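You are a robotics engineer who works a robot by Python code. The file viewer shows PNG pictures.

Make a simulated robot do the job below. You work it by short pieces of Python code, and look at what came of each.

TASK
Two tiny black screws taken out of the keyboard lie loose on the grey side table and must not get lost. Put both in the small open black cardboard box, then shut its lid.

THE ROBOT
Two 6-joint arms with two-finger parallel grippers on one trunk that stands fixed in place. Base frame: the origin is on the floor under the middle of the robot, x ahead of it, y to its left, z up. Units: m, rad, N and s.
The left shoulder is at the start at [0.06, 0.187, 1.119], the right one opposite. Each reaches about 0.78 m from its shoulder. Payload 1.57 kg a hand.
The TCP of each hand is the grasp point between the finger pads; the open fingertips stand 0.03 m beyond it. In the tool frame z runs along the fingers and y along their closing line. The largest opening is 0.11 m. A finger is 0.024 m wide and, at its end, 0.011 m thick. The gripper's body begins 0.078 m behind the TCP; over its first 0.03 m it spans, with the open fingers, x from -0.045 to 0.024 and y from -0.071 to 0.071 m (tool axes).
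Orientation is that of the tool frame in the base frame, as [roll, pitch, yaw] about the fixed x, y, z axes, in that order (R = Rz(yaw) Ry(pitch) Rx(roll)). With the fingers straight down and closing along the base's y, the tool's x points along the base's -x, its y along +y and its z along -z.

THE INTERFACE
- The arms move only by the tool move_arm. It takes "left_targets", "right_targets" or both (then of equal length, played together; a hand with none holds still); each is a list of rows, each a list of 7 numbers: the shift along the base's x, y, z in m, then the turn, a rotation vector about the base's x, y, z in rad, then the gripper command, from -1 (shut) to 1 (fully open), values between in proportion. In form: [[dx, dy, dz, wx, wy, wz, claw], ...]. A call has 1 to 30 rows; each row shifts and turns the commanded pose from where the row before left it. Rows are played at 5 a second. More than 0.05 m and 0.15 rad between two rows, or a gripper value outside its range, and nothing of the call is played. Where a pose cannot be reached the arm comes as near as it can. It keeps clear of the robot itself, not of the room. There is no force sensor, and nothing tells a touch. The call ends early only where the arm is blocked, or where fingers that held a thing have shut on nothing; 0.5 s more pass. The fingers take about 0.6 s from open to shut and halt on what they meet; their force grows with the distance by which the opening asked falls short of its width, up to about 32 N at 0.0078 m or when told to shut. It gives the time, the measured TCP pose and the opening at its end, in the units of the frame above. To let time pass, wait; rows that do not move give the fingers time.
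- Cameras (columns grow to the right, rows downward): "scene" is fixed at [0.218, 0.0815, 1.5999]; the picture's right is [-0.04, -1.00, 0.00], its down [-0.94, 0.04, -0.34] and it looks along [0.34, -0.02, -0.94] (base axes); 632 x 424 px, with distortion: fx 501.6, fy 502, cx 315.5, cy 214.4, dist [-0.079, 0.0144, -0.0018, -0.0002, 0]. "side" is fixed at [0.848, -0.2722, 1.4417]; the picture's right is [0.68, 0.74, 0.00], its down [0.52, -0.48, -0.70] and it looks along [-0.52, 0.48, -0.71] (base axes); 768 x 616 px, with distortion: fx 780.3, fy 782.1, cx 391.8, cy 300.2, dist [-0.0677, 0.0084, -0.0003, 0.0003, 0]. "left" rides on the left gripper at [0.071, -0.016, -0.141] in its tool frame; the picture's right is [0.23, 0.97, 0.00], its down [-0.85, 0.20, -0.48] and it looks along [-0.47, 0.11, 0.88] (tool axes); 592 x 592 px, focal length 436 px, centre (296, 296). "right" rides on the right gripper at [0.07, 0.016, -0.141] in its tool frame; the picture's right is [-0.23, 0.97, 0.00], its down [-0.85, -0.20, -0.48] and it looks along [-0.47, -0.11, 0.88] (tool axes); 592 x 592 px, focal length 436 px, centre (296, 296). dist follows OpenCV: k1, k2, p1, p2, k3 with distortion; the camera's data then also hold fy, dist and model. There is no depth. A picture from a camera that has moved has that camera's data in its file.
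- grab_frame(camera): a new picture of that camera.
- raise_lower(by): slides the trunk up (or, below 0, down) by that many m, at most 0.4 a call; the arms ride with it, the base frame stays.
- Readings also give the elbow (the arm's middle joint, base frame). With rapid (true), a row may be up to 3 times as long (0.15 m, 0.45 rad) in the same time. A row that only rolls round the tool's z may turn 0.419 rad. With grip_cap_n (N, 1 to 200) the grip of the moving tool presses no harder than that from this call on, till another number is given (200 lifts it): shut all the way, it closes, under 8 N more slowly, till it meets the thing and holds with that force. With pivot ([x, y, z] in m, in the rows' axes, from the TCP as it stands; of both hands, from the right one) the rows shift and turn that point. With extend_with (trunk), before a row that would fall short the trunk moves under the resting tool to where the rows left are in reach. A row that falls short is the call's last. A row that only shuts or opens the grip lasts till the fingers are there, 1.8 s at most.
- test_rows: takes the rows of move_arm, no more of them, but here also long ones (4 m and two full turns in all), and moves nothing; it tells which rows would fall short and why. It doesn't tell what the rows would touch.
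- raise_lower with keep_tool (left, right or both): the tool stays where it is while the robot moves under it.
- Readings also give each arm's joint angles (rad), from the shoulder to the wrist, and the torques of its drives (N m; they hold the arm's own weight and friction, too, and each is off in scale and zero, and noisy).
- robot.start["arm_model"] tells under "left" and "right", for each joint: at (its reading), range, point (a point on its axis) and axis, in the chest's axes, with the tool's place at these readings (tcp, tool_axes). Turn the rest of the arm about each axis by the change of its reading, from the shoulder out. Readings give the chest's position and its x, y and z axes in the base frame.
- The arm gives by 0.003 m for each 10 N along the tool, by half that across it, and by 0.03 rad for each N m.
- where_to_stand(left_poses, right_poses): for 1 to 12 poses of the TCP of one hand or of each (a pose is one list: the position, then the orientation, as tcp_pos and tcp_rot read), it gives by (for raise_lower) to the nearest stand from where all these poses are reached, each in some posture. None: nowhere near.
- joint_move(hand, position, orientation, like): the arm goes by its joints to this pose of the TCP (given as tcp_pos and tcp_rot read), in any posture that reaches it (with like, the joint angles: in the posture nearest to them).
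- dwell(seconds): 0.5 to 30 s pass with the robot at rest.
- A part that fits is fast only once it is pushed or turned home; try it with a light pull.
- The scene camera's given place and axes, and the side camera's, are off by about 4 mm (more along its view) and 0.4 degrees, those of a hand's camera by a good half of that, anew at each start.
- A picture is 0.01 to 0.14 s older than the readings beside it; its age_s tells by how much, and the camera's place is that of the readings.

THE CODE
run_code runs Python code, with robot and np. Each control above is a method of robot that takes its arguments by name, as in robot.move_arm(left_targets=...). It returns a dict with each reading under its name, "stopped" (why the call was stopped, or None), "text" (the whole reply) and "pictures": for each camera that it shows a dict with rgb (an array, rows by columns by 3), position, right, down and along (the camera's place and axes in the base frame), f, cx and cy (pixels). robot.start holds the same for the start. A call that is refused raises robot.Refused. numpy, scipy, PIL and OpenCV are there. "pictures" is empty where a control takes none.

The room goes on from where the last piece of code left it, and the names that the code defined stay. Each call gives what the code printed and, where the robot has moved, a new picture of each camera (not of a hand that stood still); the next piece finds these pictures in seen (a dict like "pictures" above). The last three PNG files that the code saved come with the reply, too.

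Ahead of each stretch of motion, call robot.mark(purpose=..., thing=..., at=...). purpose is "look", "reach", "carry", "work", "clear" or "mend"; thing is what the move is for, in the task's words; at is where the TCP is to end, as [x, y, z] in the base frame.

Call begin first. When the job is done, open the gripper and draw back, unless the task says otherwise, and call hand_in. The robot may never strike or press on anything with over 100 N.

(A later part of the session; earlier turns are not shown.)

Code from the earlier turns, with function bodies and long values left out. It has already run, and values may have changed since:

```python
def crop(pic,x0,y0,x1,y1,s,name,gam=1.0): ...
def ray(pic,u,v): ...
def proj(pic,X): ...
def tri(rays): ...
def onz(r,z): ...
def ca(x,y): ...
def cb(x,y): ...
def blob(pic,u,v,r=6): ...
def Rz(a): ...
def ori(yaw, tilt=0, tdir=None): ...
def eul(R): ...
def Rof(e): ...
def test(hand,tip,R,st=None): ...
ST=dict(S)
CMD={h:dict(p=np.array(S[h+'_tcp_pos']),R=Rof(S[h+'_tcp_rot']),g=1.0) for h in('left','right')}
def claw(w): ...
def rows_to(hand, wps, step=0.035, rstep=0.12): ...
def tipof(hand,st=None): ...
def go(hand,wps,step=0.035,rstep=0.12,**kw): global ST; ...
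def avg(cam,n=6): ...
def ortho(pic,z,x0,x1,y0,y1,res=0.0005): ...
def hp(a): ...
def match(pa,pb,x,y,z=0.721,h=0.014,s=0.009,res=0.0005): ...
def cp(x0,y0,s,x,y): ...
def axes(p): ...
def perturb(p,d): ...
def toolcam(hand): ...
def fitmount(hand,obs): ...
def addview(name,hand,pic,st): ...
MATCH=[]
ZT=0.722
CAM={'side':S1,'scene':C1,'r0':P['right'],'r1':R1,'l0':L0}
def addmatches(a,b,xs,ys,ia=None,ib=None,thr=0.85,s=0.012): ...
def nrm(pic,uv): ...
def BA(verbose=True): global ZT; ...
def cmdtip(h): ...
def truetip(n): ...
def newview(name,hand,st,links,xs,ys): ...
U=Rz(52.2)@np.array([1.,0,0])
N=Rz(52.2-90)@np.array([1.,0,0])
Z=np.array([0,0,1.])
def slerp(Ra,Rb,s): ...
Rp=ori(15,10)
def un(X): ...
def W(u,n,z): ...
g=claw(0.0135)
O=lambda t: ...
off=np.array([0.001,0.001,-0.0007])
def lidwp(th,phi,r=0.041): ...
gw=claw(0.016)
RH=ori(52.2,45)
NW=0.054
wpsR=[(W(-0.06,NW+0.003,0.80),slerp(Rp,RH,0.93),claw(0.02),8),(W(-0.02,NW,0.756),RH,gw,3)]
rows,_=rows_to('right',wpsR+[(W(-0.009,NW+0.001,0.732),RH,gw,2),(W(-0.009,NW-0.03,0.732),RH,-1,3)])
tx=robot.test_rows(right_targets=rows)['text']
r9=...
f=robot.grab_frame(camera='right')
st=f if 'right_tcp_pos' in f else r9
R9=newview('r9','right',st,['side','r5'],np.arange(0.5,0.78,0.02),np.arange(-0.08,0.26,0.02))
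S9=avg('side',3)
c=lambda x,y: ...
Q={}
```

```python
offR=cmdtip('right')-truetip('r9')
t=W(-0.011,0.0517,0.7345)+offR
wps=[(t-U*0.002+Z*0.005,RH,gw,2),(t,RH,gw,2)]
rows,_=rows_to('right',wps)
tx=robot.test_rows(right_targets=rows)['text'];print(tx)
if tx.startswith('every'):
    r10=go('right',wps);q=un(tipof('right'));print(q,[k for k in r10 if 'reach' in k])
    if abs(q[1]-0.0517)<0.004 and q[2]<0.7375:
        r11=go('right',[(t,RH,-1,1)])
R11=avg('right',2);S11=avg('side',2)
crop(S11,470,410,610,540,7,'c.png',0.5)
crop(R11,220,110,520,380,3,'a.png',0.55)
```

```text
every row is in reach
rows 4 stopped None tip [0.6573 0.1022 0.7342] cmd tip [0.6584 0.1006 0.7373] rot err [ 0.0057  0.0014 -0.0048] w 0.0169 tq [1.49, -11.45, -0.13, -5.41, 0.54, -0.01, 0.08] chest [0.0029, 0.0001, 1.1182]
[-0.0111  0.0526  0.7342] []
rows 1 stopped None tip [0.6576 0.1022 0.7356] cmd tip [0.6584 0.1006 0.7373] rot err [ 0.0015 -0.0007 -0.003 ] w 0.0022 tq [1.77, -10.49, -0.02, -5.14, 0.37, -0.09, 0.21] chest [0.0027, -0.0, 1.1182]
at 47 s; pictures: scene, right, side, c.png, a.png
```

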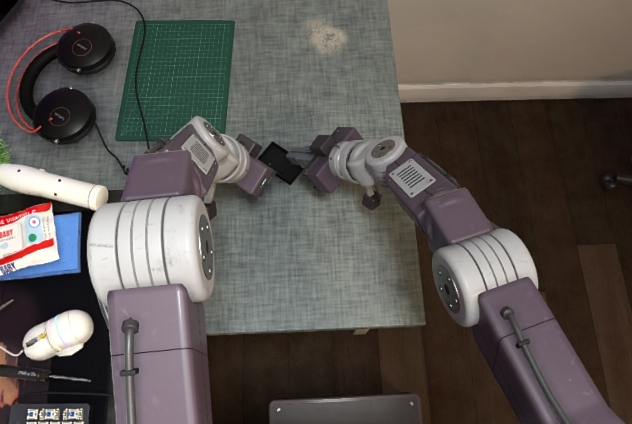

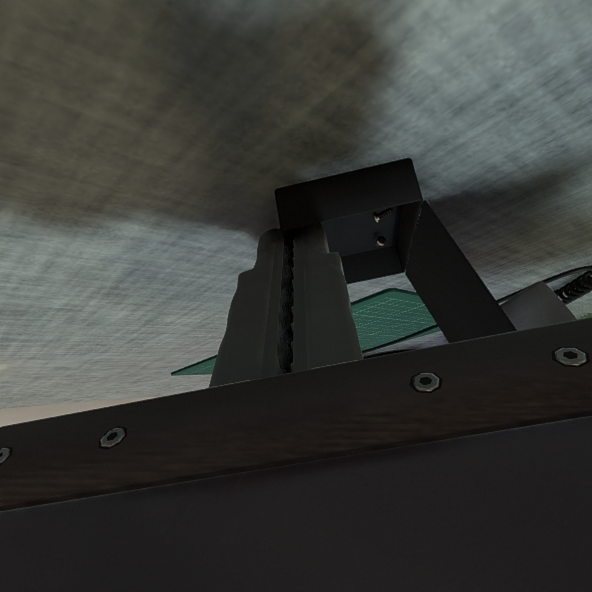

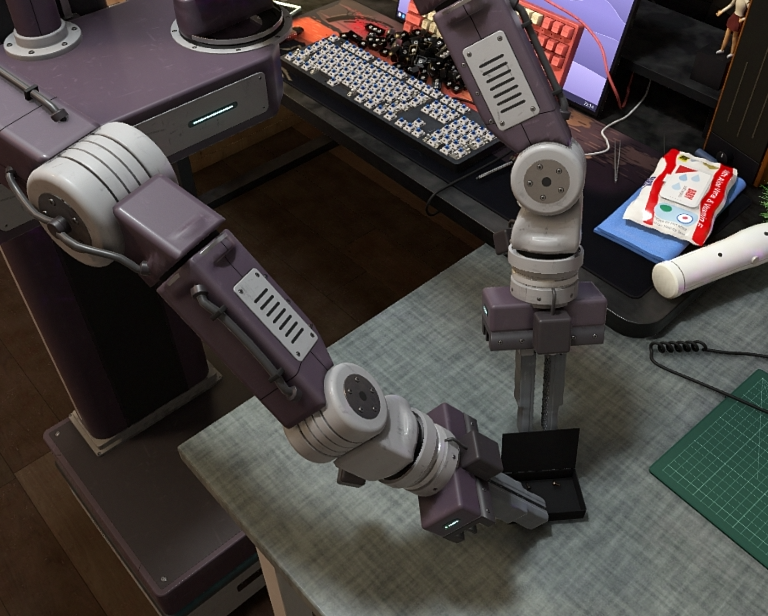

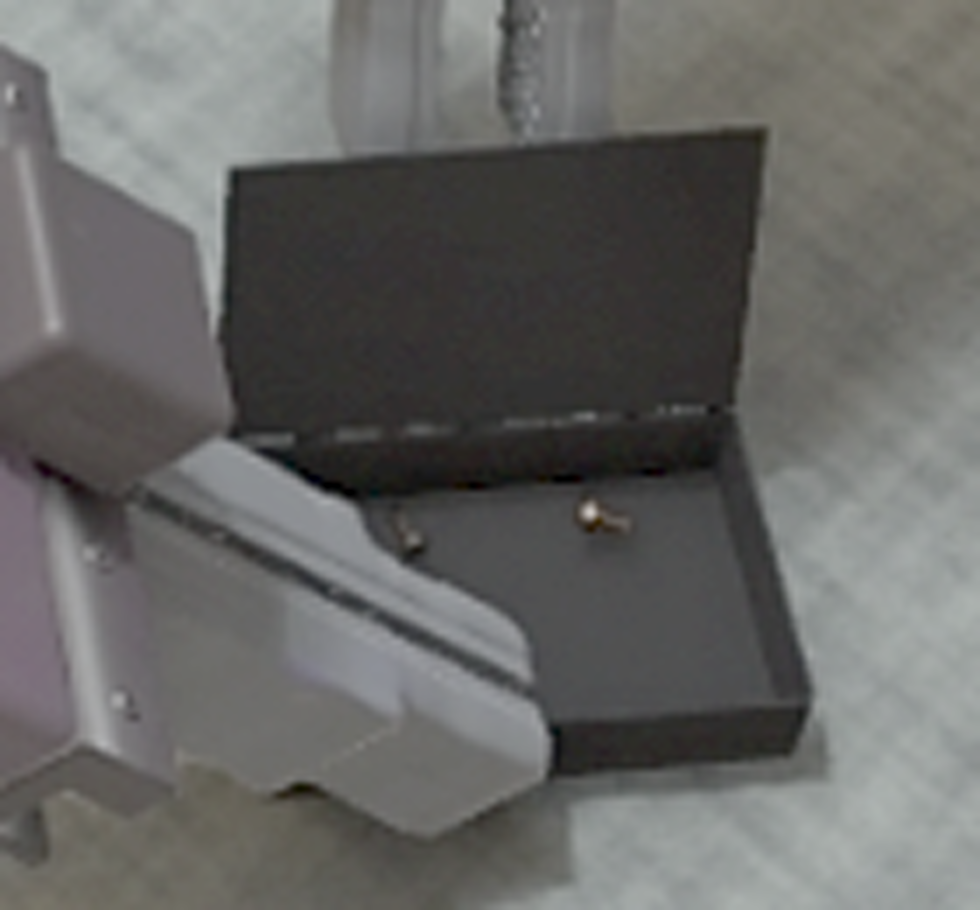

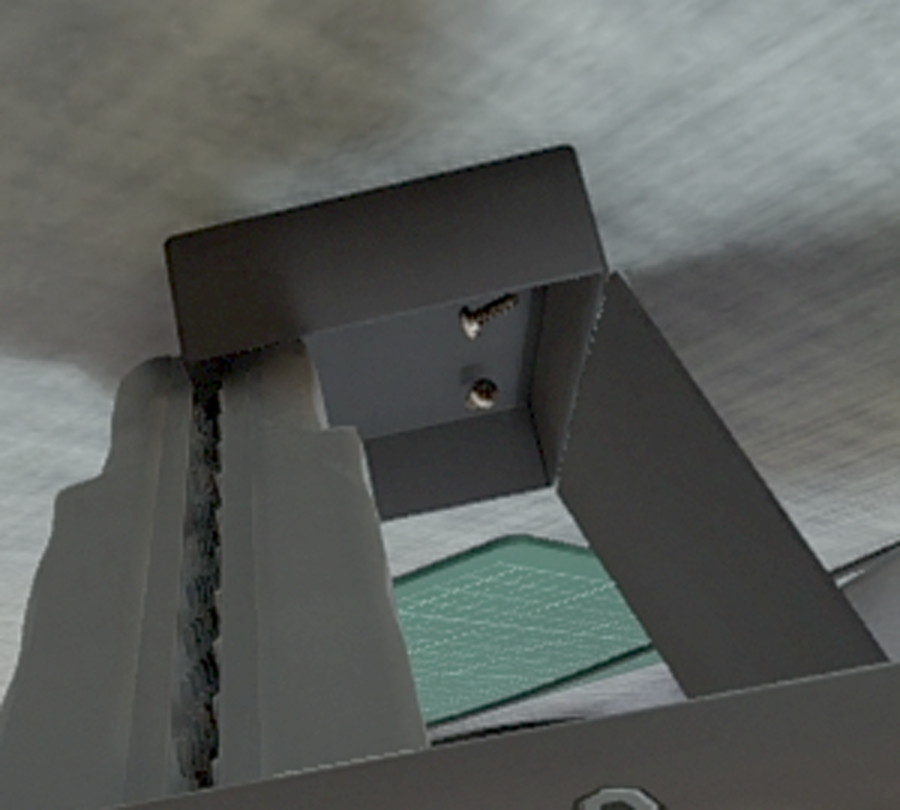

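```python
def go2(wl,wr,**kw):
    global ST
    rl,cl=rows_to('left',wl);rr,cr=rows_to('right',wr)
    tx=robot.test_rows(left_targets=rl,right_targets=rr)['text'];print(tx)
    if not tx.startswith('every'): return None
    r=robot.move_arm(left_targets=rl,right_targets=rr,**kw);CMD['left']=cl;CMD['right']=cr;ST=r
    print(r['stopped'],[k for k in r if 'reach' in k],un(tipof('left')),un(tipof('right')),r['right_gripper_width'],r['left_joint torques'],r['right_joint torques']);return r
t=cmdtip('right')-N*0.028
wl=lidwp(63,22)
robot.mark(purpose='work',thing='lid of the small black cardboard box',at=[float(v) for v in t-RH[:,2]*0.03])
b1=go2([wl[:3]+(7,)],[(t,RH,-1,7)])
R12=avg('right',2);S12=avg('side',2)
crop(S12,460,390,600,520,7,'c.png',0.5)
crop(R12,220,110,520,380,3,'a.png',0.55)
```

```text
every row is in reach
None [] [-0.0003 -0.0173  0.7707] [-0.0109  0.0244  0.7362] 0.0022 [0.04, -14.79, 0.17, -3.48, 0.14, -0.05, 0.08] [0.99, -10.73, 0.01, -4.56, 0.29, 0.2, 0.16]
at 49 s; pictures: scene, right, left, side, c.png, a.png
```

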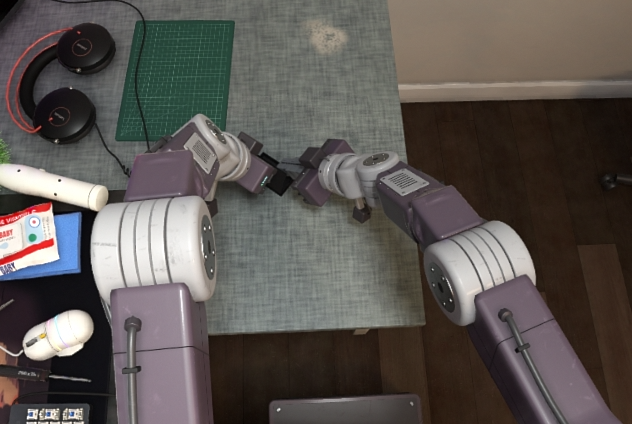

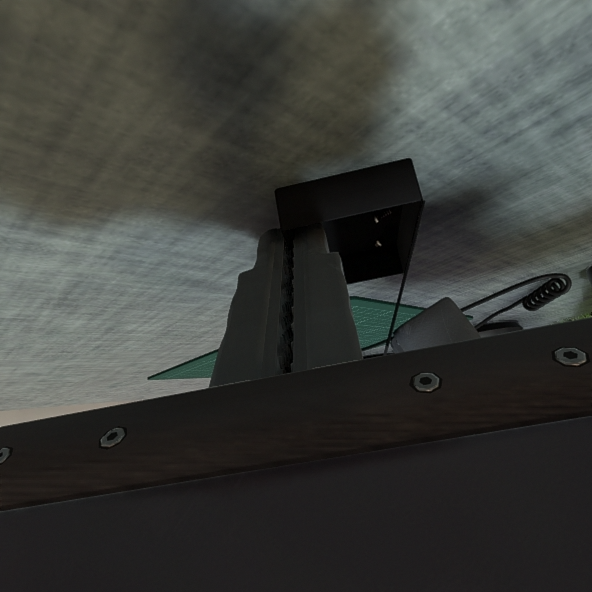

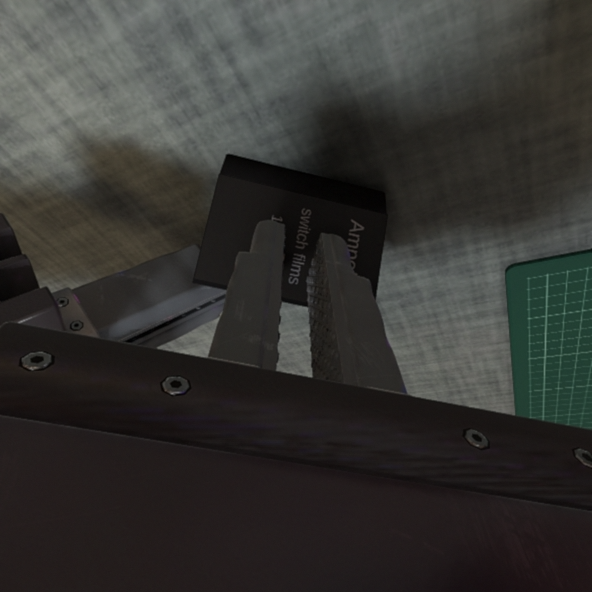

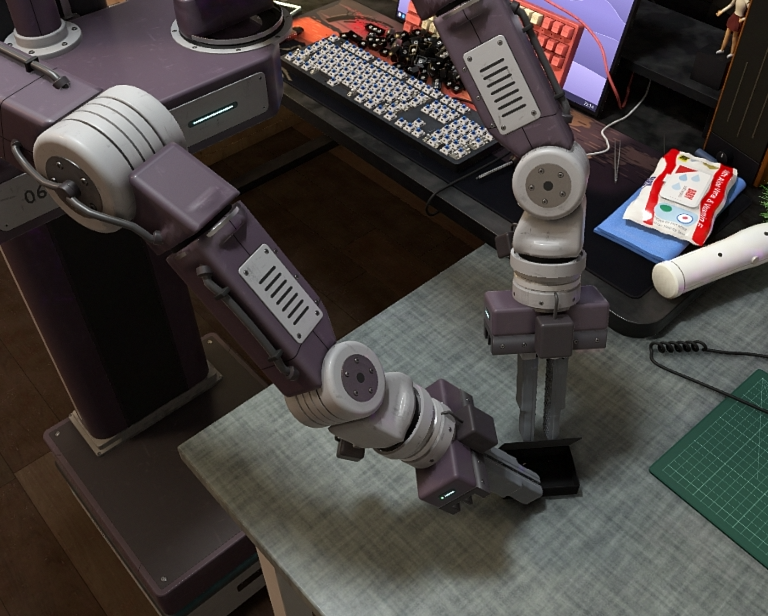

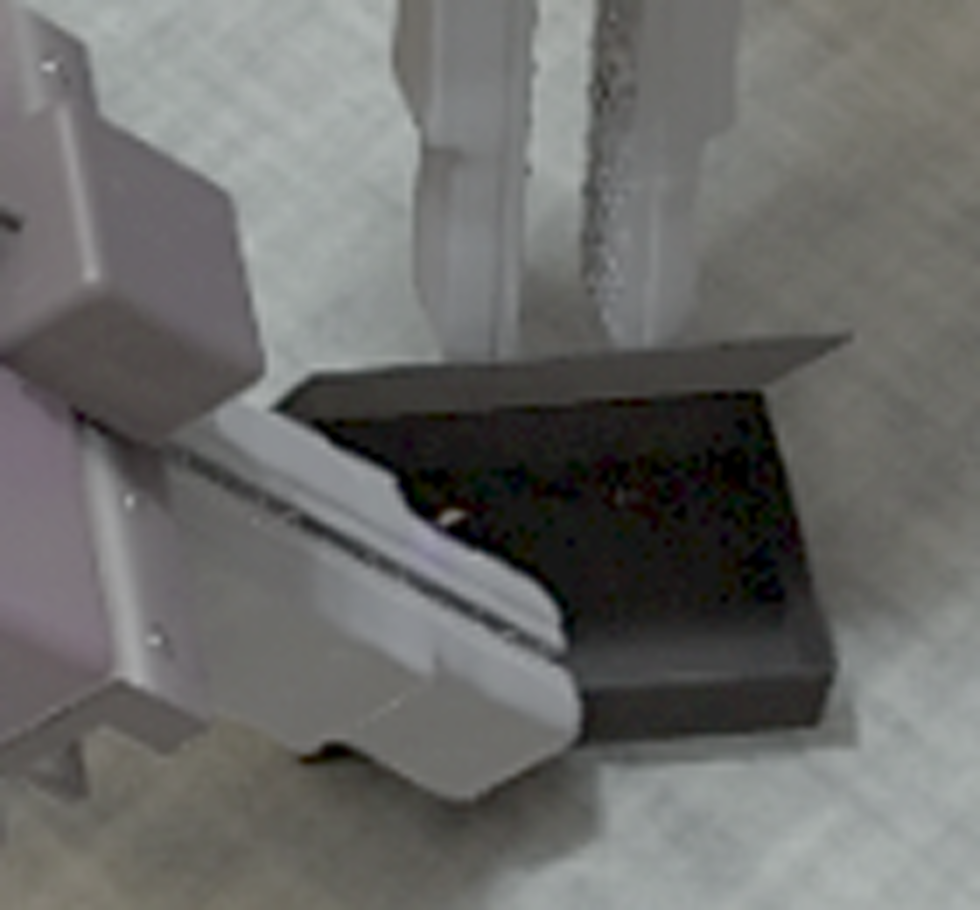

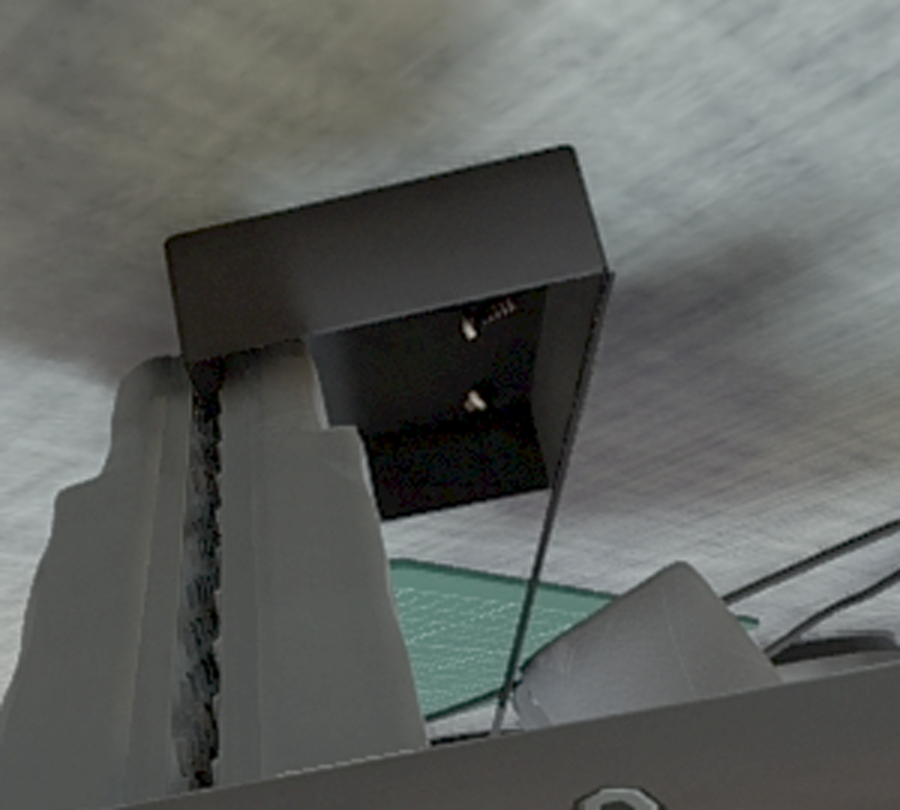

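```python
t=cmdtip('right');g2=claw(0.0125);ax=-RH[:,2]
end=W(-0.16,0.04,0.84)
wps=[(t,RH,g2,1),(t+ax*0.012,RH,g2,1),(t+ax*0.032,RH,g2,1),(t+ax*0.062+N*0.005,RH,g2,1),(t+ax*0.092+N*0.01,RH,g2,1),(end,RH,1.0,3)]
rows,_=rows_to('right',wps)
tx=robot.test_rows(right_targets=rows)['text'];print(tx)
if tx.startswith('every'):
    robot.mark(purpose='clear',thing='small black cardboard box',at=[float(v) for v in end-RH[:,2]*0.03])
    r13=go('right',wps)
    L13=newview('l13','left',r13,['side','l8'],np.arange(0.45,0.74,0.02),np.arange(0.0,0.32,0.02))
    print(un(truetip('l13')),un(cmdtip('left')))
    S13=avg('side',2)
    crop(S13,460,390,600,520,7,'c.png',0.5)
    crop(L13,150,120,450,370,3,'a.png',0.55)
```

```text
every row is in reach
rows 8 stopped None tip [ 0.5564 -0.0061  0.8395] cmd tip [ 0.556  -0.0077  0.84  ] rot err [ 0.0044 -0.0002  0.0001] w 0.1098 tq [1.61, -9.22, -0.08, -4.42, 0.25, 0.5, 0.16] chest [0.0029, -0.0001, 1.1182]
side l13 36
l8 l13 63
table 0.7215095254760482 pad [ 0.0009 -0.0004]
r0 tip [ 0.474  -0.1456  0.927 ] above table 0.2055 +- 0.0006 z axis [-0.0008  0.0007 -1.    ]
r1 tip [ 0.5003 -0.0516  0.7753] above table 0.0538 +- 0.0003 z axis [ 0.0037  0.0008 -1.    ]
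l0 tip [0.4176 0.2543 1.0209] above table 0.2994 +- 0.0007 z axis [-0.0026  0.0007 -1.    ]
r2 tip [ 0.5027 -0.0526  0.7238] above table 0.0022 +- 0.0003 z axis [-0.0021 -0.0012 -1.    ]
r4 tip [0.6246 0.1455 0.759 ] above table 0.0375 +- 0.0005 z axis [ 0.3366  0.4294 -0.8381]
r5 tip [0.6263 0.1472 0.7452] above table 0.0237 +- 0.0005 z axis [ 0.3324  0.4323 -0.8382]
l1 tip [0.5009 0.1478 0.7719] above table 0.0504 +- 0.0003 z axis [-0.002   0.0025 -1.    ]
l2 tip [0.4971 0.1523 0.722 ] above table 0.0005 +- 0.0003 z axis [ 0.0042  0.0021 -1.    ]
l4 tip [0.6152 0.1318 0.7556] above table 0.0341 +- 0.0004 z axis [ 0.2076 -0.1574 -0.9655]
l8 tip [0.6044 0.1559 0.7728] above table 0.0513 +- 0.0003 z axis [ 0.2988 -0.2326 -0.9255]
r9 tip [0.6511 0.0965 0.7532] above table 0.0317 +- 0.0004 z axis [ 0.4346  0.5576 -0.7072]
l13 tip [0.6092 0.1543 0.7715] above table 0.05 +- 0.0003 z axis [ 0.295  -0.2334 -0.9266]
[ 0.0006 -0.0173  0.7715] [ 0.0014 -0.0182  0.7705]
at 51 s; pictures: scene, right, side, c.png, a.png
```

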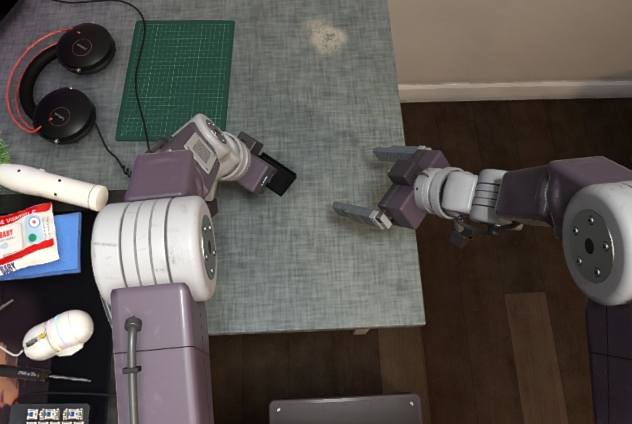

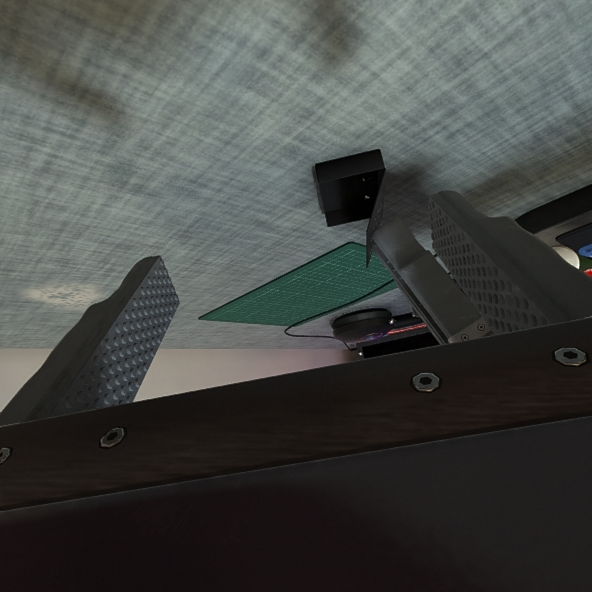

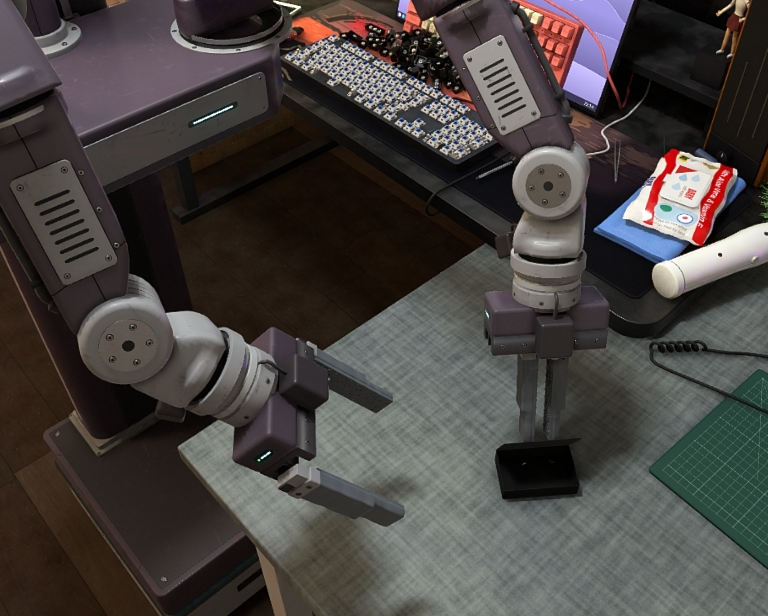

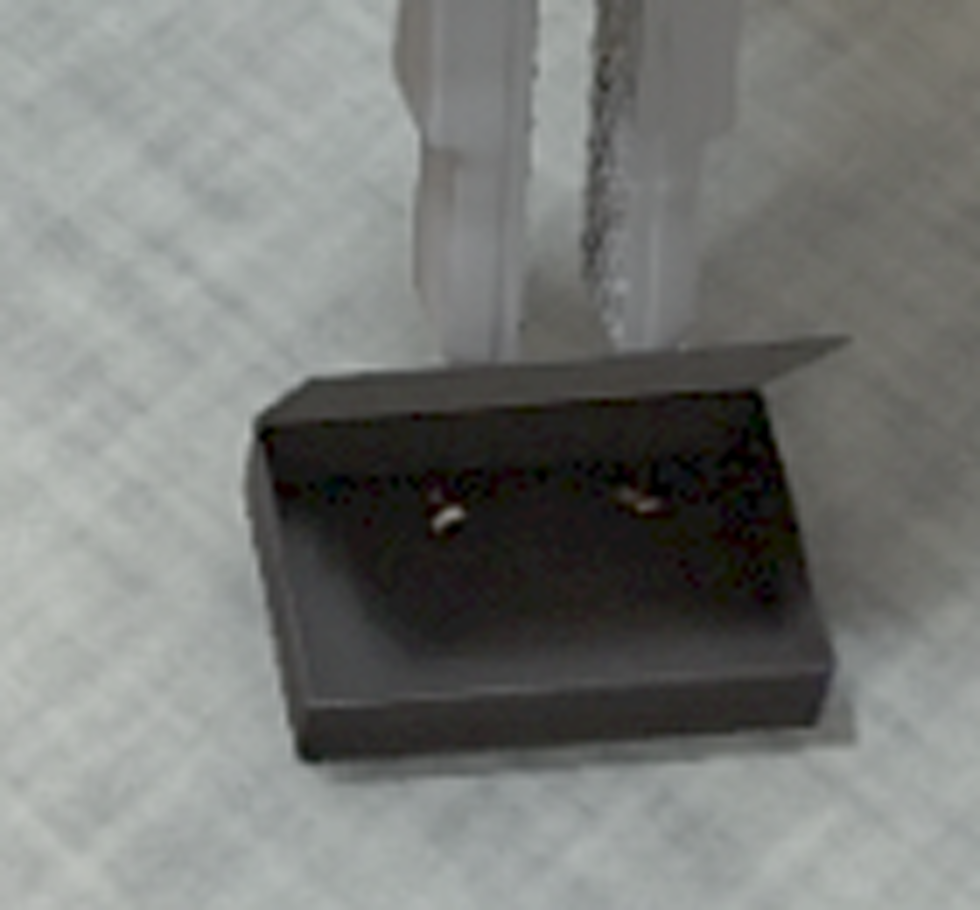

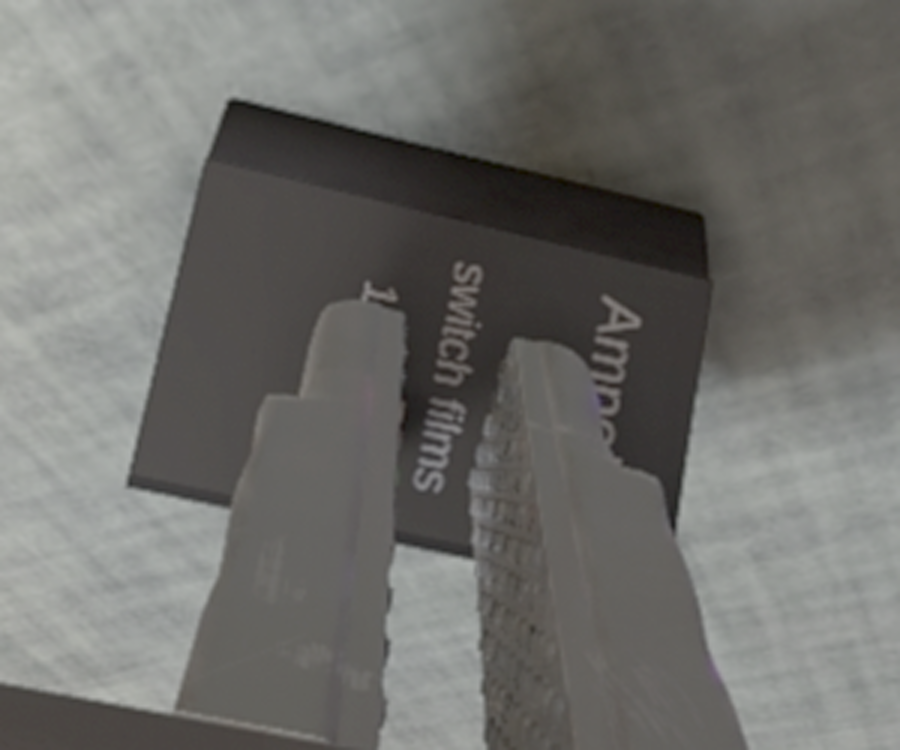

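```python
wps=[lidwp(th,ph,r) for th,ph,r in((54,21,0.0405),(45,20,0.0405),(35,19,0.041),(25,18,0.0415),(16,17,0.042))]
nn=un(wps[-1][0]-off)[1]
wps+=[(W(0,nn+0.0008,0.744)+off,O(16),g,1),(W(0,nn+0.001,0.7415)+off,O(16),g,1)]
for w in wps: print(un(w[0]-off))
rows,_=rows_to('left',wps)
tx=robot.test_rows(left_targets=rows)['text'];print(tx)
if tx.startswith('every'):
    robot.mark(purpose='work',thing='lid of the small black cardboard box',at=[float(v) for v in wps[-1][0]-wps[-1][1][:,2]*0.03])
    l14=go('left',wps);print(un(tipof('left')))
    L14=newview('l14','left',l14,['side','l13'],np.arange(0.45,0.74,0.02),np.arange(0.0,0.32,0.02))
    print(un(truetip('l14')))
    S14=avg('side',3);R14=avg('right',3)
    crop(S14,460,400,600,520,7,'c.png',0.5)
    crop(R14,290,130,430,260,7,'b.png',0.5)
    crop(L14,170,120,470,370,3,'a.png',0.55)
```

```text
[-0.     -0.0131  0.7678]
[ 0.     -0.0082  0.7641]
[-0.     -0.0031  0.7593]
[0.     0.0011 0.7537]
[0.    0.004 0.748]
[-0.      0.0048  0.744 ]
[-0.      0.005   0.7415]
every row is in reach
rows 7 stopped None tip [0.6279 0.139  0.7439] cmd tip [0.6274 0.1411 0.7408] rot err [ 0.0041 -0.0003  0.0001] w 0.0136 tq [-0.44, -14.53, -0.15, -3.74, 0.15, -0.24, 0.08] chest [0.0025, 0.0003, 1.1176]
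[-0.      0.0069  0.7439]
side l14 22
l13 l14 24
table 0.7215959846928717 pad [ 0.0009 -0.0004]
r0 tip [ 0.4741 -0.1456  0.9271] above table 0.2055 +- 0.0006 z axis [-0.0007  0.0007 -1.    ]
r1 tip [ 0.5004 -0.0516  0.7753] above table 0.0537 +- 0.0003 z axis [ 0.0037  0.0008 -1.    ]
l0 tip [0.4177 0.2543 1.021 ] above table 0.2994 +- 0.0007 z axis [-0.0026  0.0009 -1.    ]
r2 tip [ 0.5028 -0.0526  0.7238] above table 0.0022 +- 0.0003 z axis [-0.0021 -0.0011 -1.    ]
r4 tip [0.6247 0.1455 0.759 ] above table 0.0375 +- 0.0005 z axis [ 0.3367  0.4293 -0.8381]
r5 tip [0.6264 0.1472 0.7453] above table 0.0237 +- 0.0004 z axis [ 0.3324  0.4323 -0.8382]
l1 tip [0.501  0.1478 0.772 ] above table 0.0504 +- 0.0003 z axis [-0.0019  0.0026 -1.    ]
l2 tip [0.4972 0.1523 0.7221] above table 0.0005 +- 0.0003 z axis [ 0.0043  0.0022 -1.    ]
l4 tip [0.6153 0.1318 0.7557] above table 0.0341 +- 0.0003 z axis [ 0.2077 -0.1572 -0.9655]
l8 tip [0.6045 0.1558 0.7729] above table 0.0513 +- 0.0003 z axis [ 0.2991 -0.2324 -0.9255]
r9 tip [0.6512 0.0964 0.7533] above table 0.0317 +- 0.0004 z axis [ 0.4346  0.5576 -0.7073]
l13 tip [0.6093 0.1542 0.7716] above table 0.05 +- 0.0003 z axis [ 0.2955 -0.2332 -0.9265]
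l14 tip [0.6269 0.1393 0.7431] above table 0.0215 +- 0.0003 z axis [ 0.2167 -0.1661 -0.962 ]
[-0.0004  0.0058  0.7431]
at 53 s; pictures: scene, left, side, c.png, b.png, a.png
```

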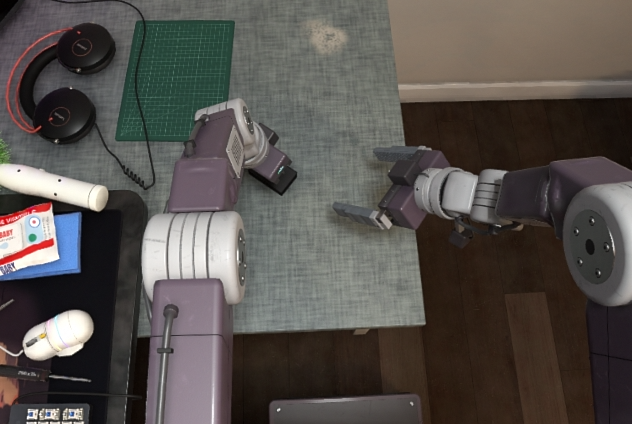

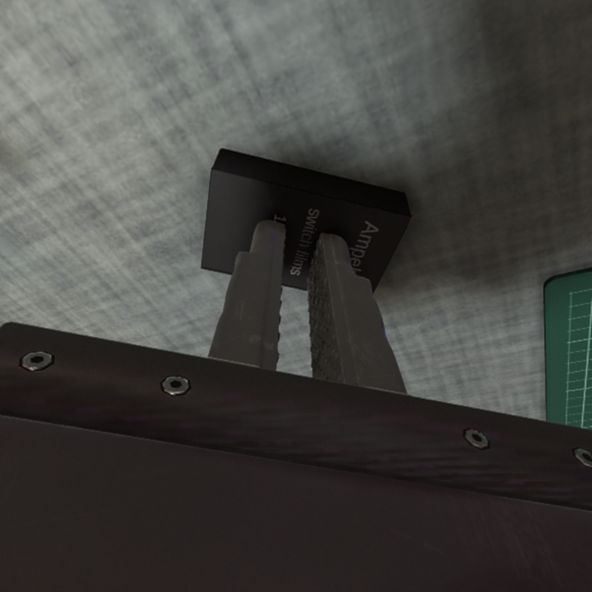

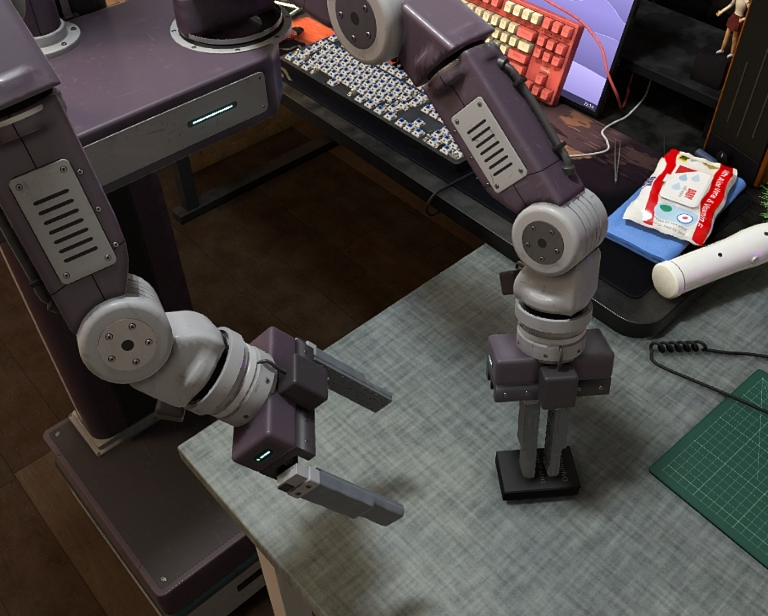

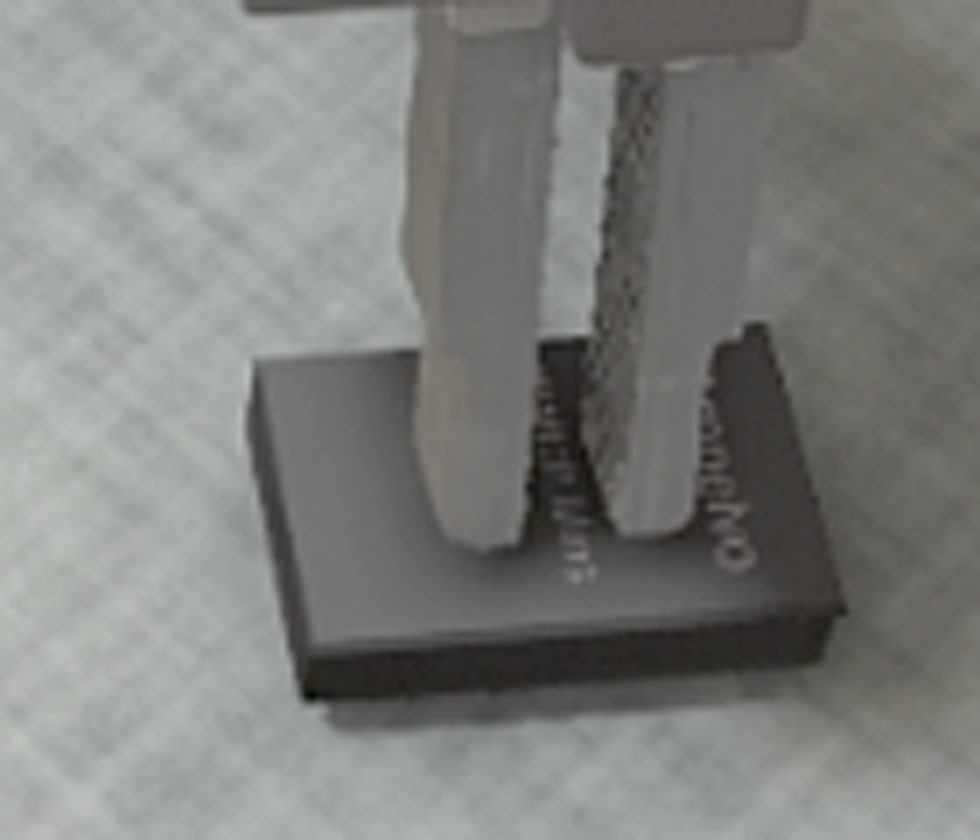

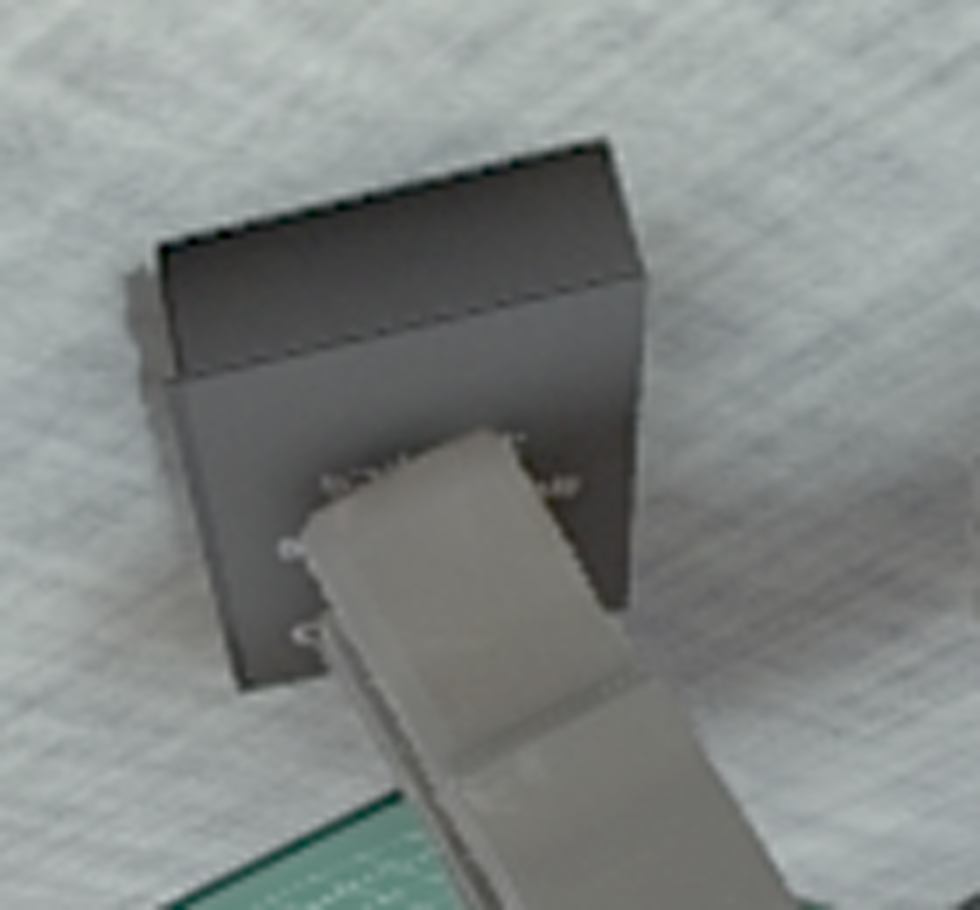

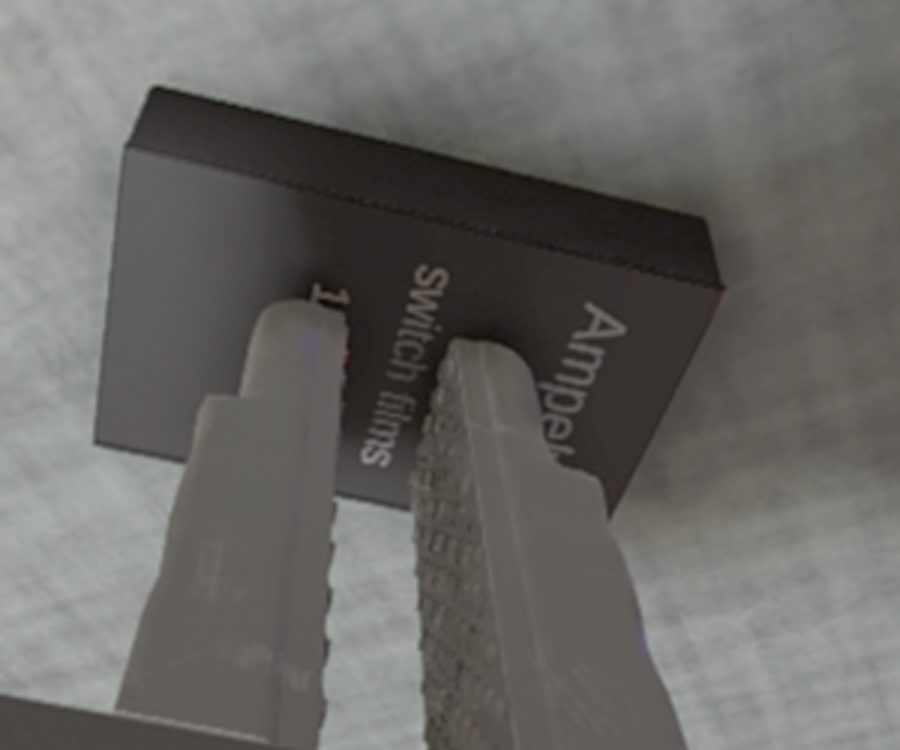

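```python
t=cmdtip('left');end=np.array([0.51,0.22,0.89])
wps=[(t+Z*0.012,O(16),g,1),(t+Z*0.04-N*0.012,O(16),claw(0.03),1),(end,O(10),1.0,5)]
rows,_=rows_to('left',wps)
tx=robot.test_rows(left_targets=rows)['text'];print(tx)
if tx.startswith('every'):
    robot.mark(purpose='clear',thing='lid of the small black cardboard box',at=[float(v) for v in end-O(10)[:,2]*0.03])
    l15=go('left',wps)
    S15=avg('side',3);R15=avg('right',3)
    crop(S15,460,400,600,520,7,'c.png',0.5)
    crop(R15,290,130,430,260,7,'b.png',0.5)
    for uv in((303,703),(826,662)): print(un(onz(ray(CAM['side'],*cp(460,400,7,*uv)),ZT)))
```

```text
every row is in reach
rows 7 stopped None tip [0.5109 0.2178 0.8921] cmd tip [0.51 0.22 0.89] rot err [-0.0034 -0.0018 -0.0021] w 0.11 tq [-0.59, -12.58, 0.08, -3.15, 0.08, -0.1, 0.09] chest [0.0021, 0.0006, 1.1176]
[-0.0393  0.0263  0.7216]
[0.0403 0.0268 0.7216]
at 55 s; pictures: scene, left, side, c.png, b.png
```

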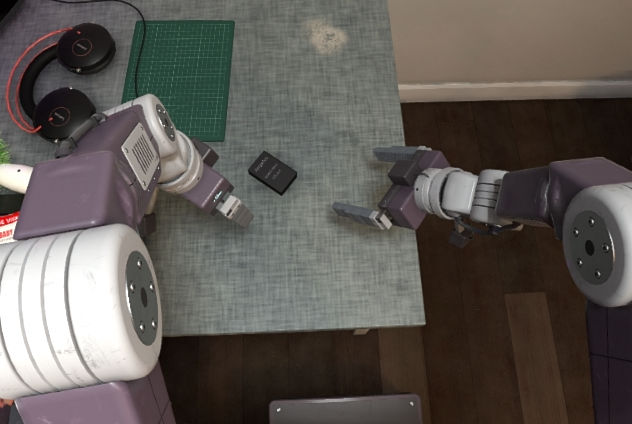

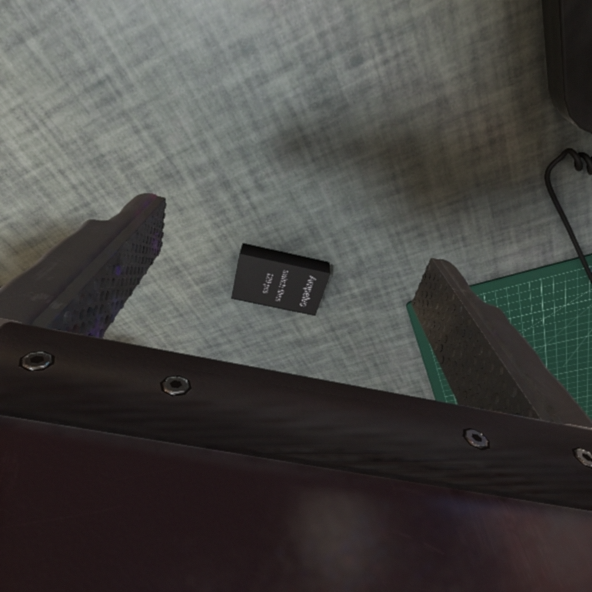

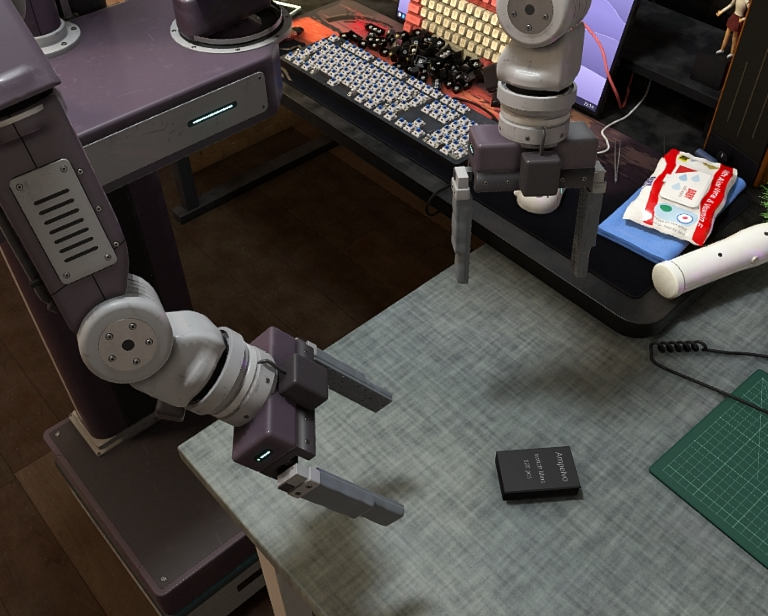

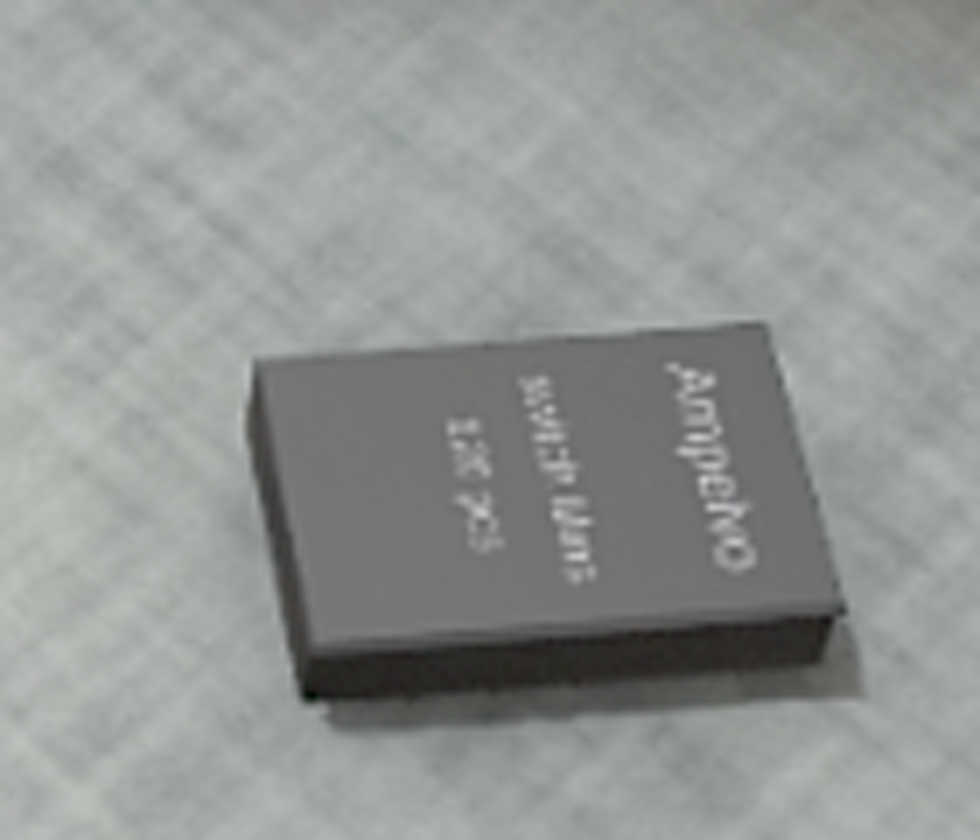

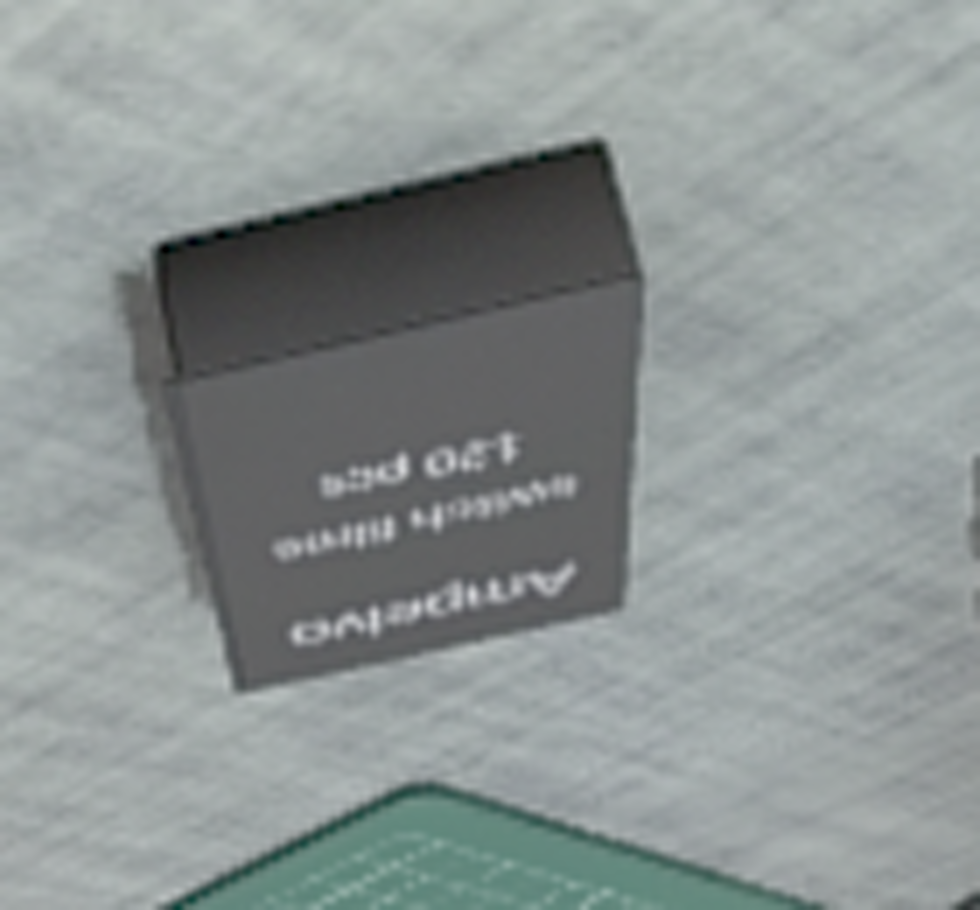

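Request:
hand_in()

```text
Handed in.
```

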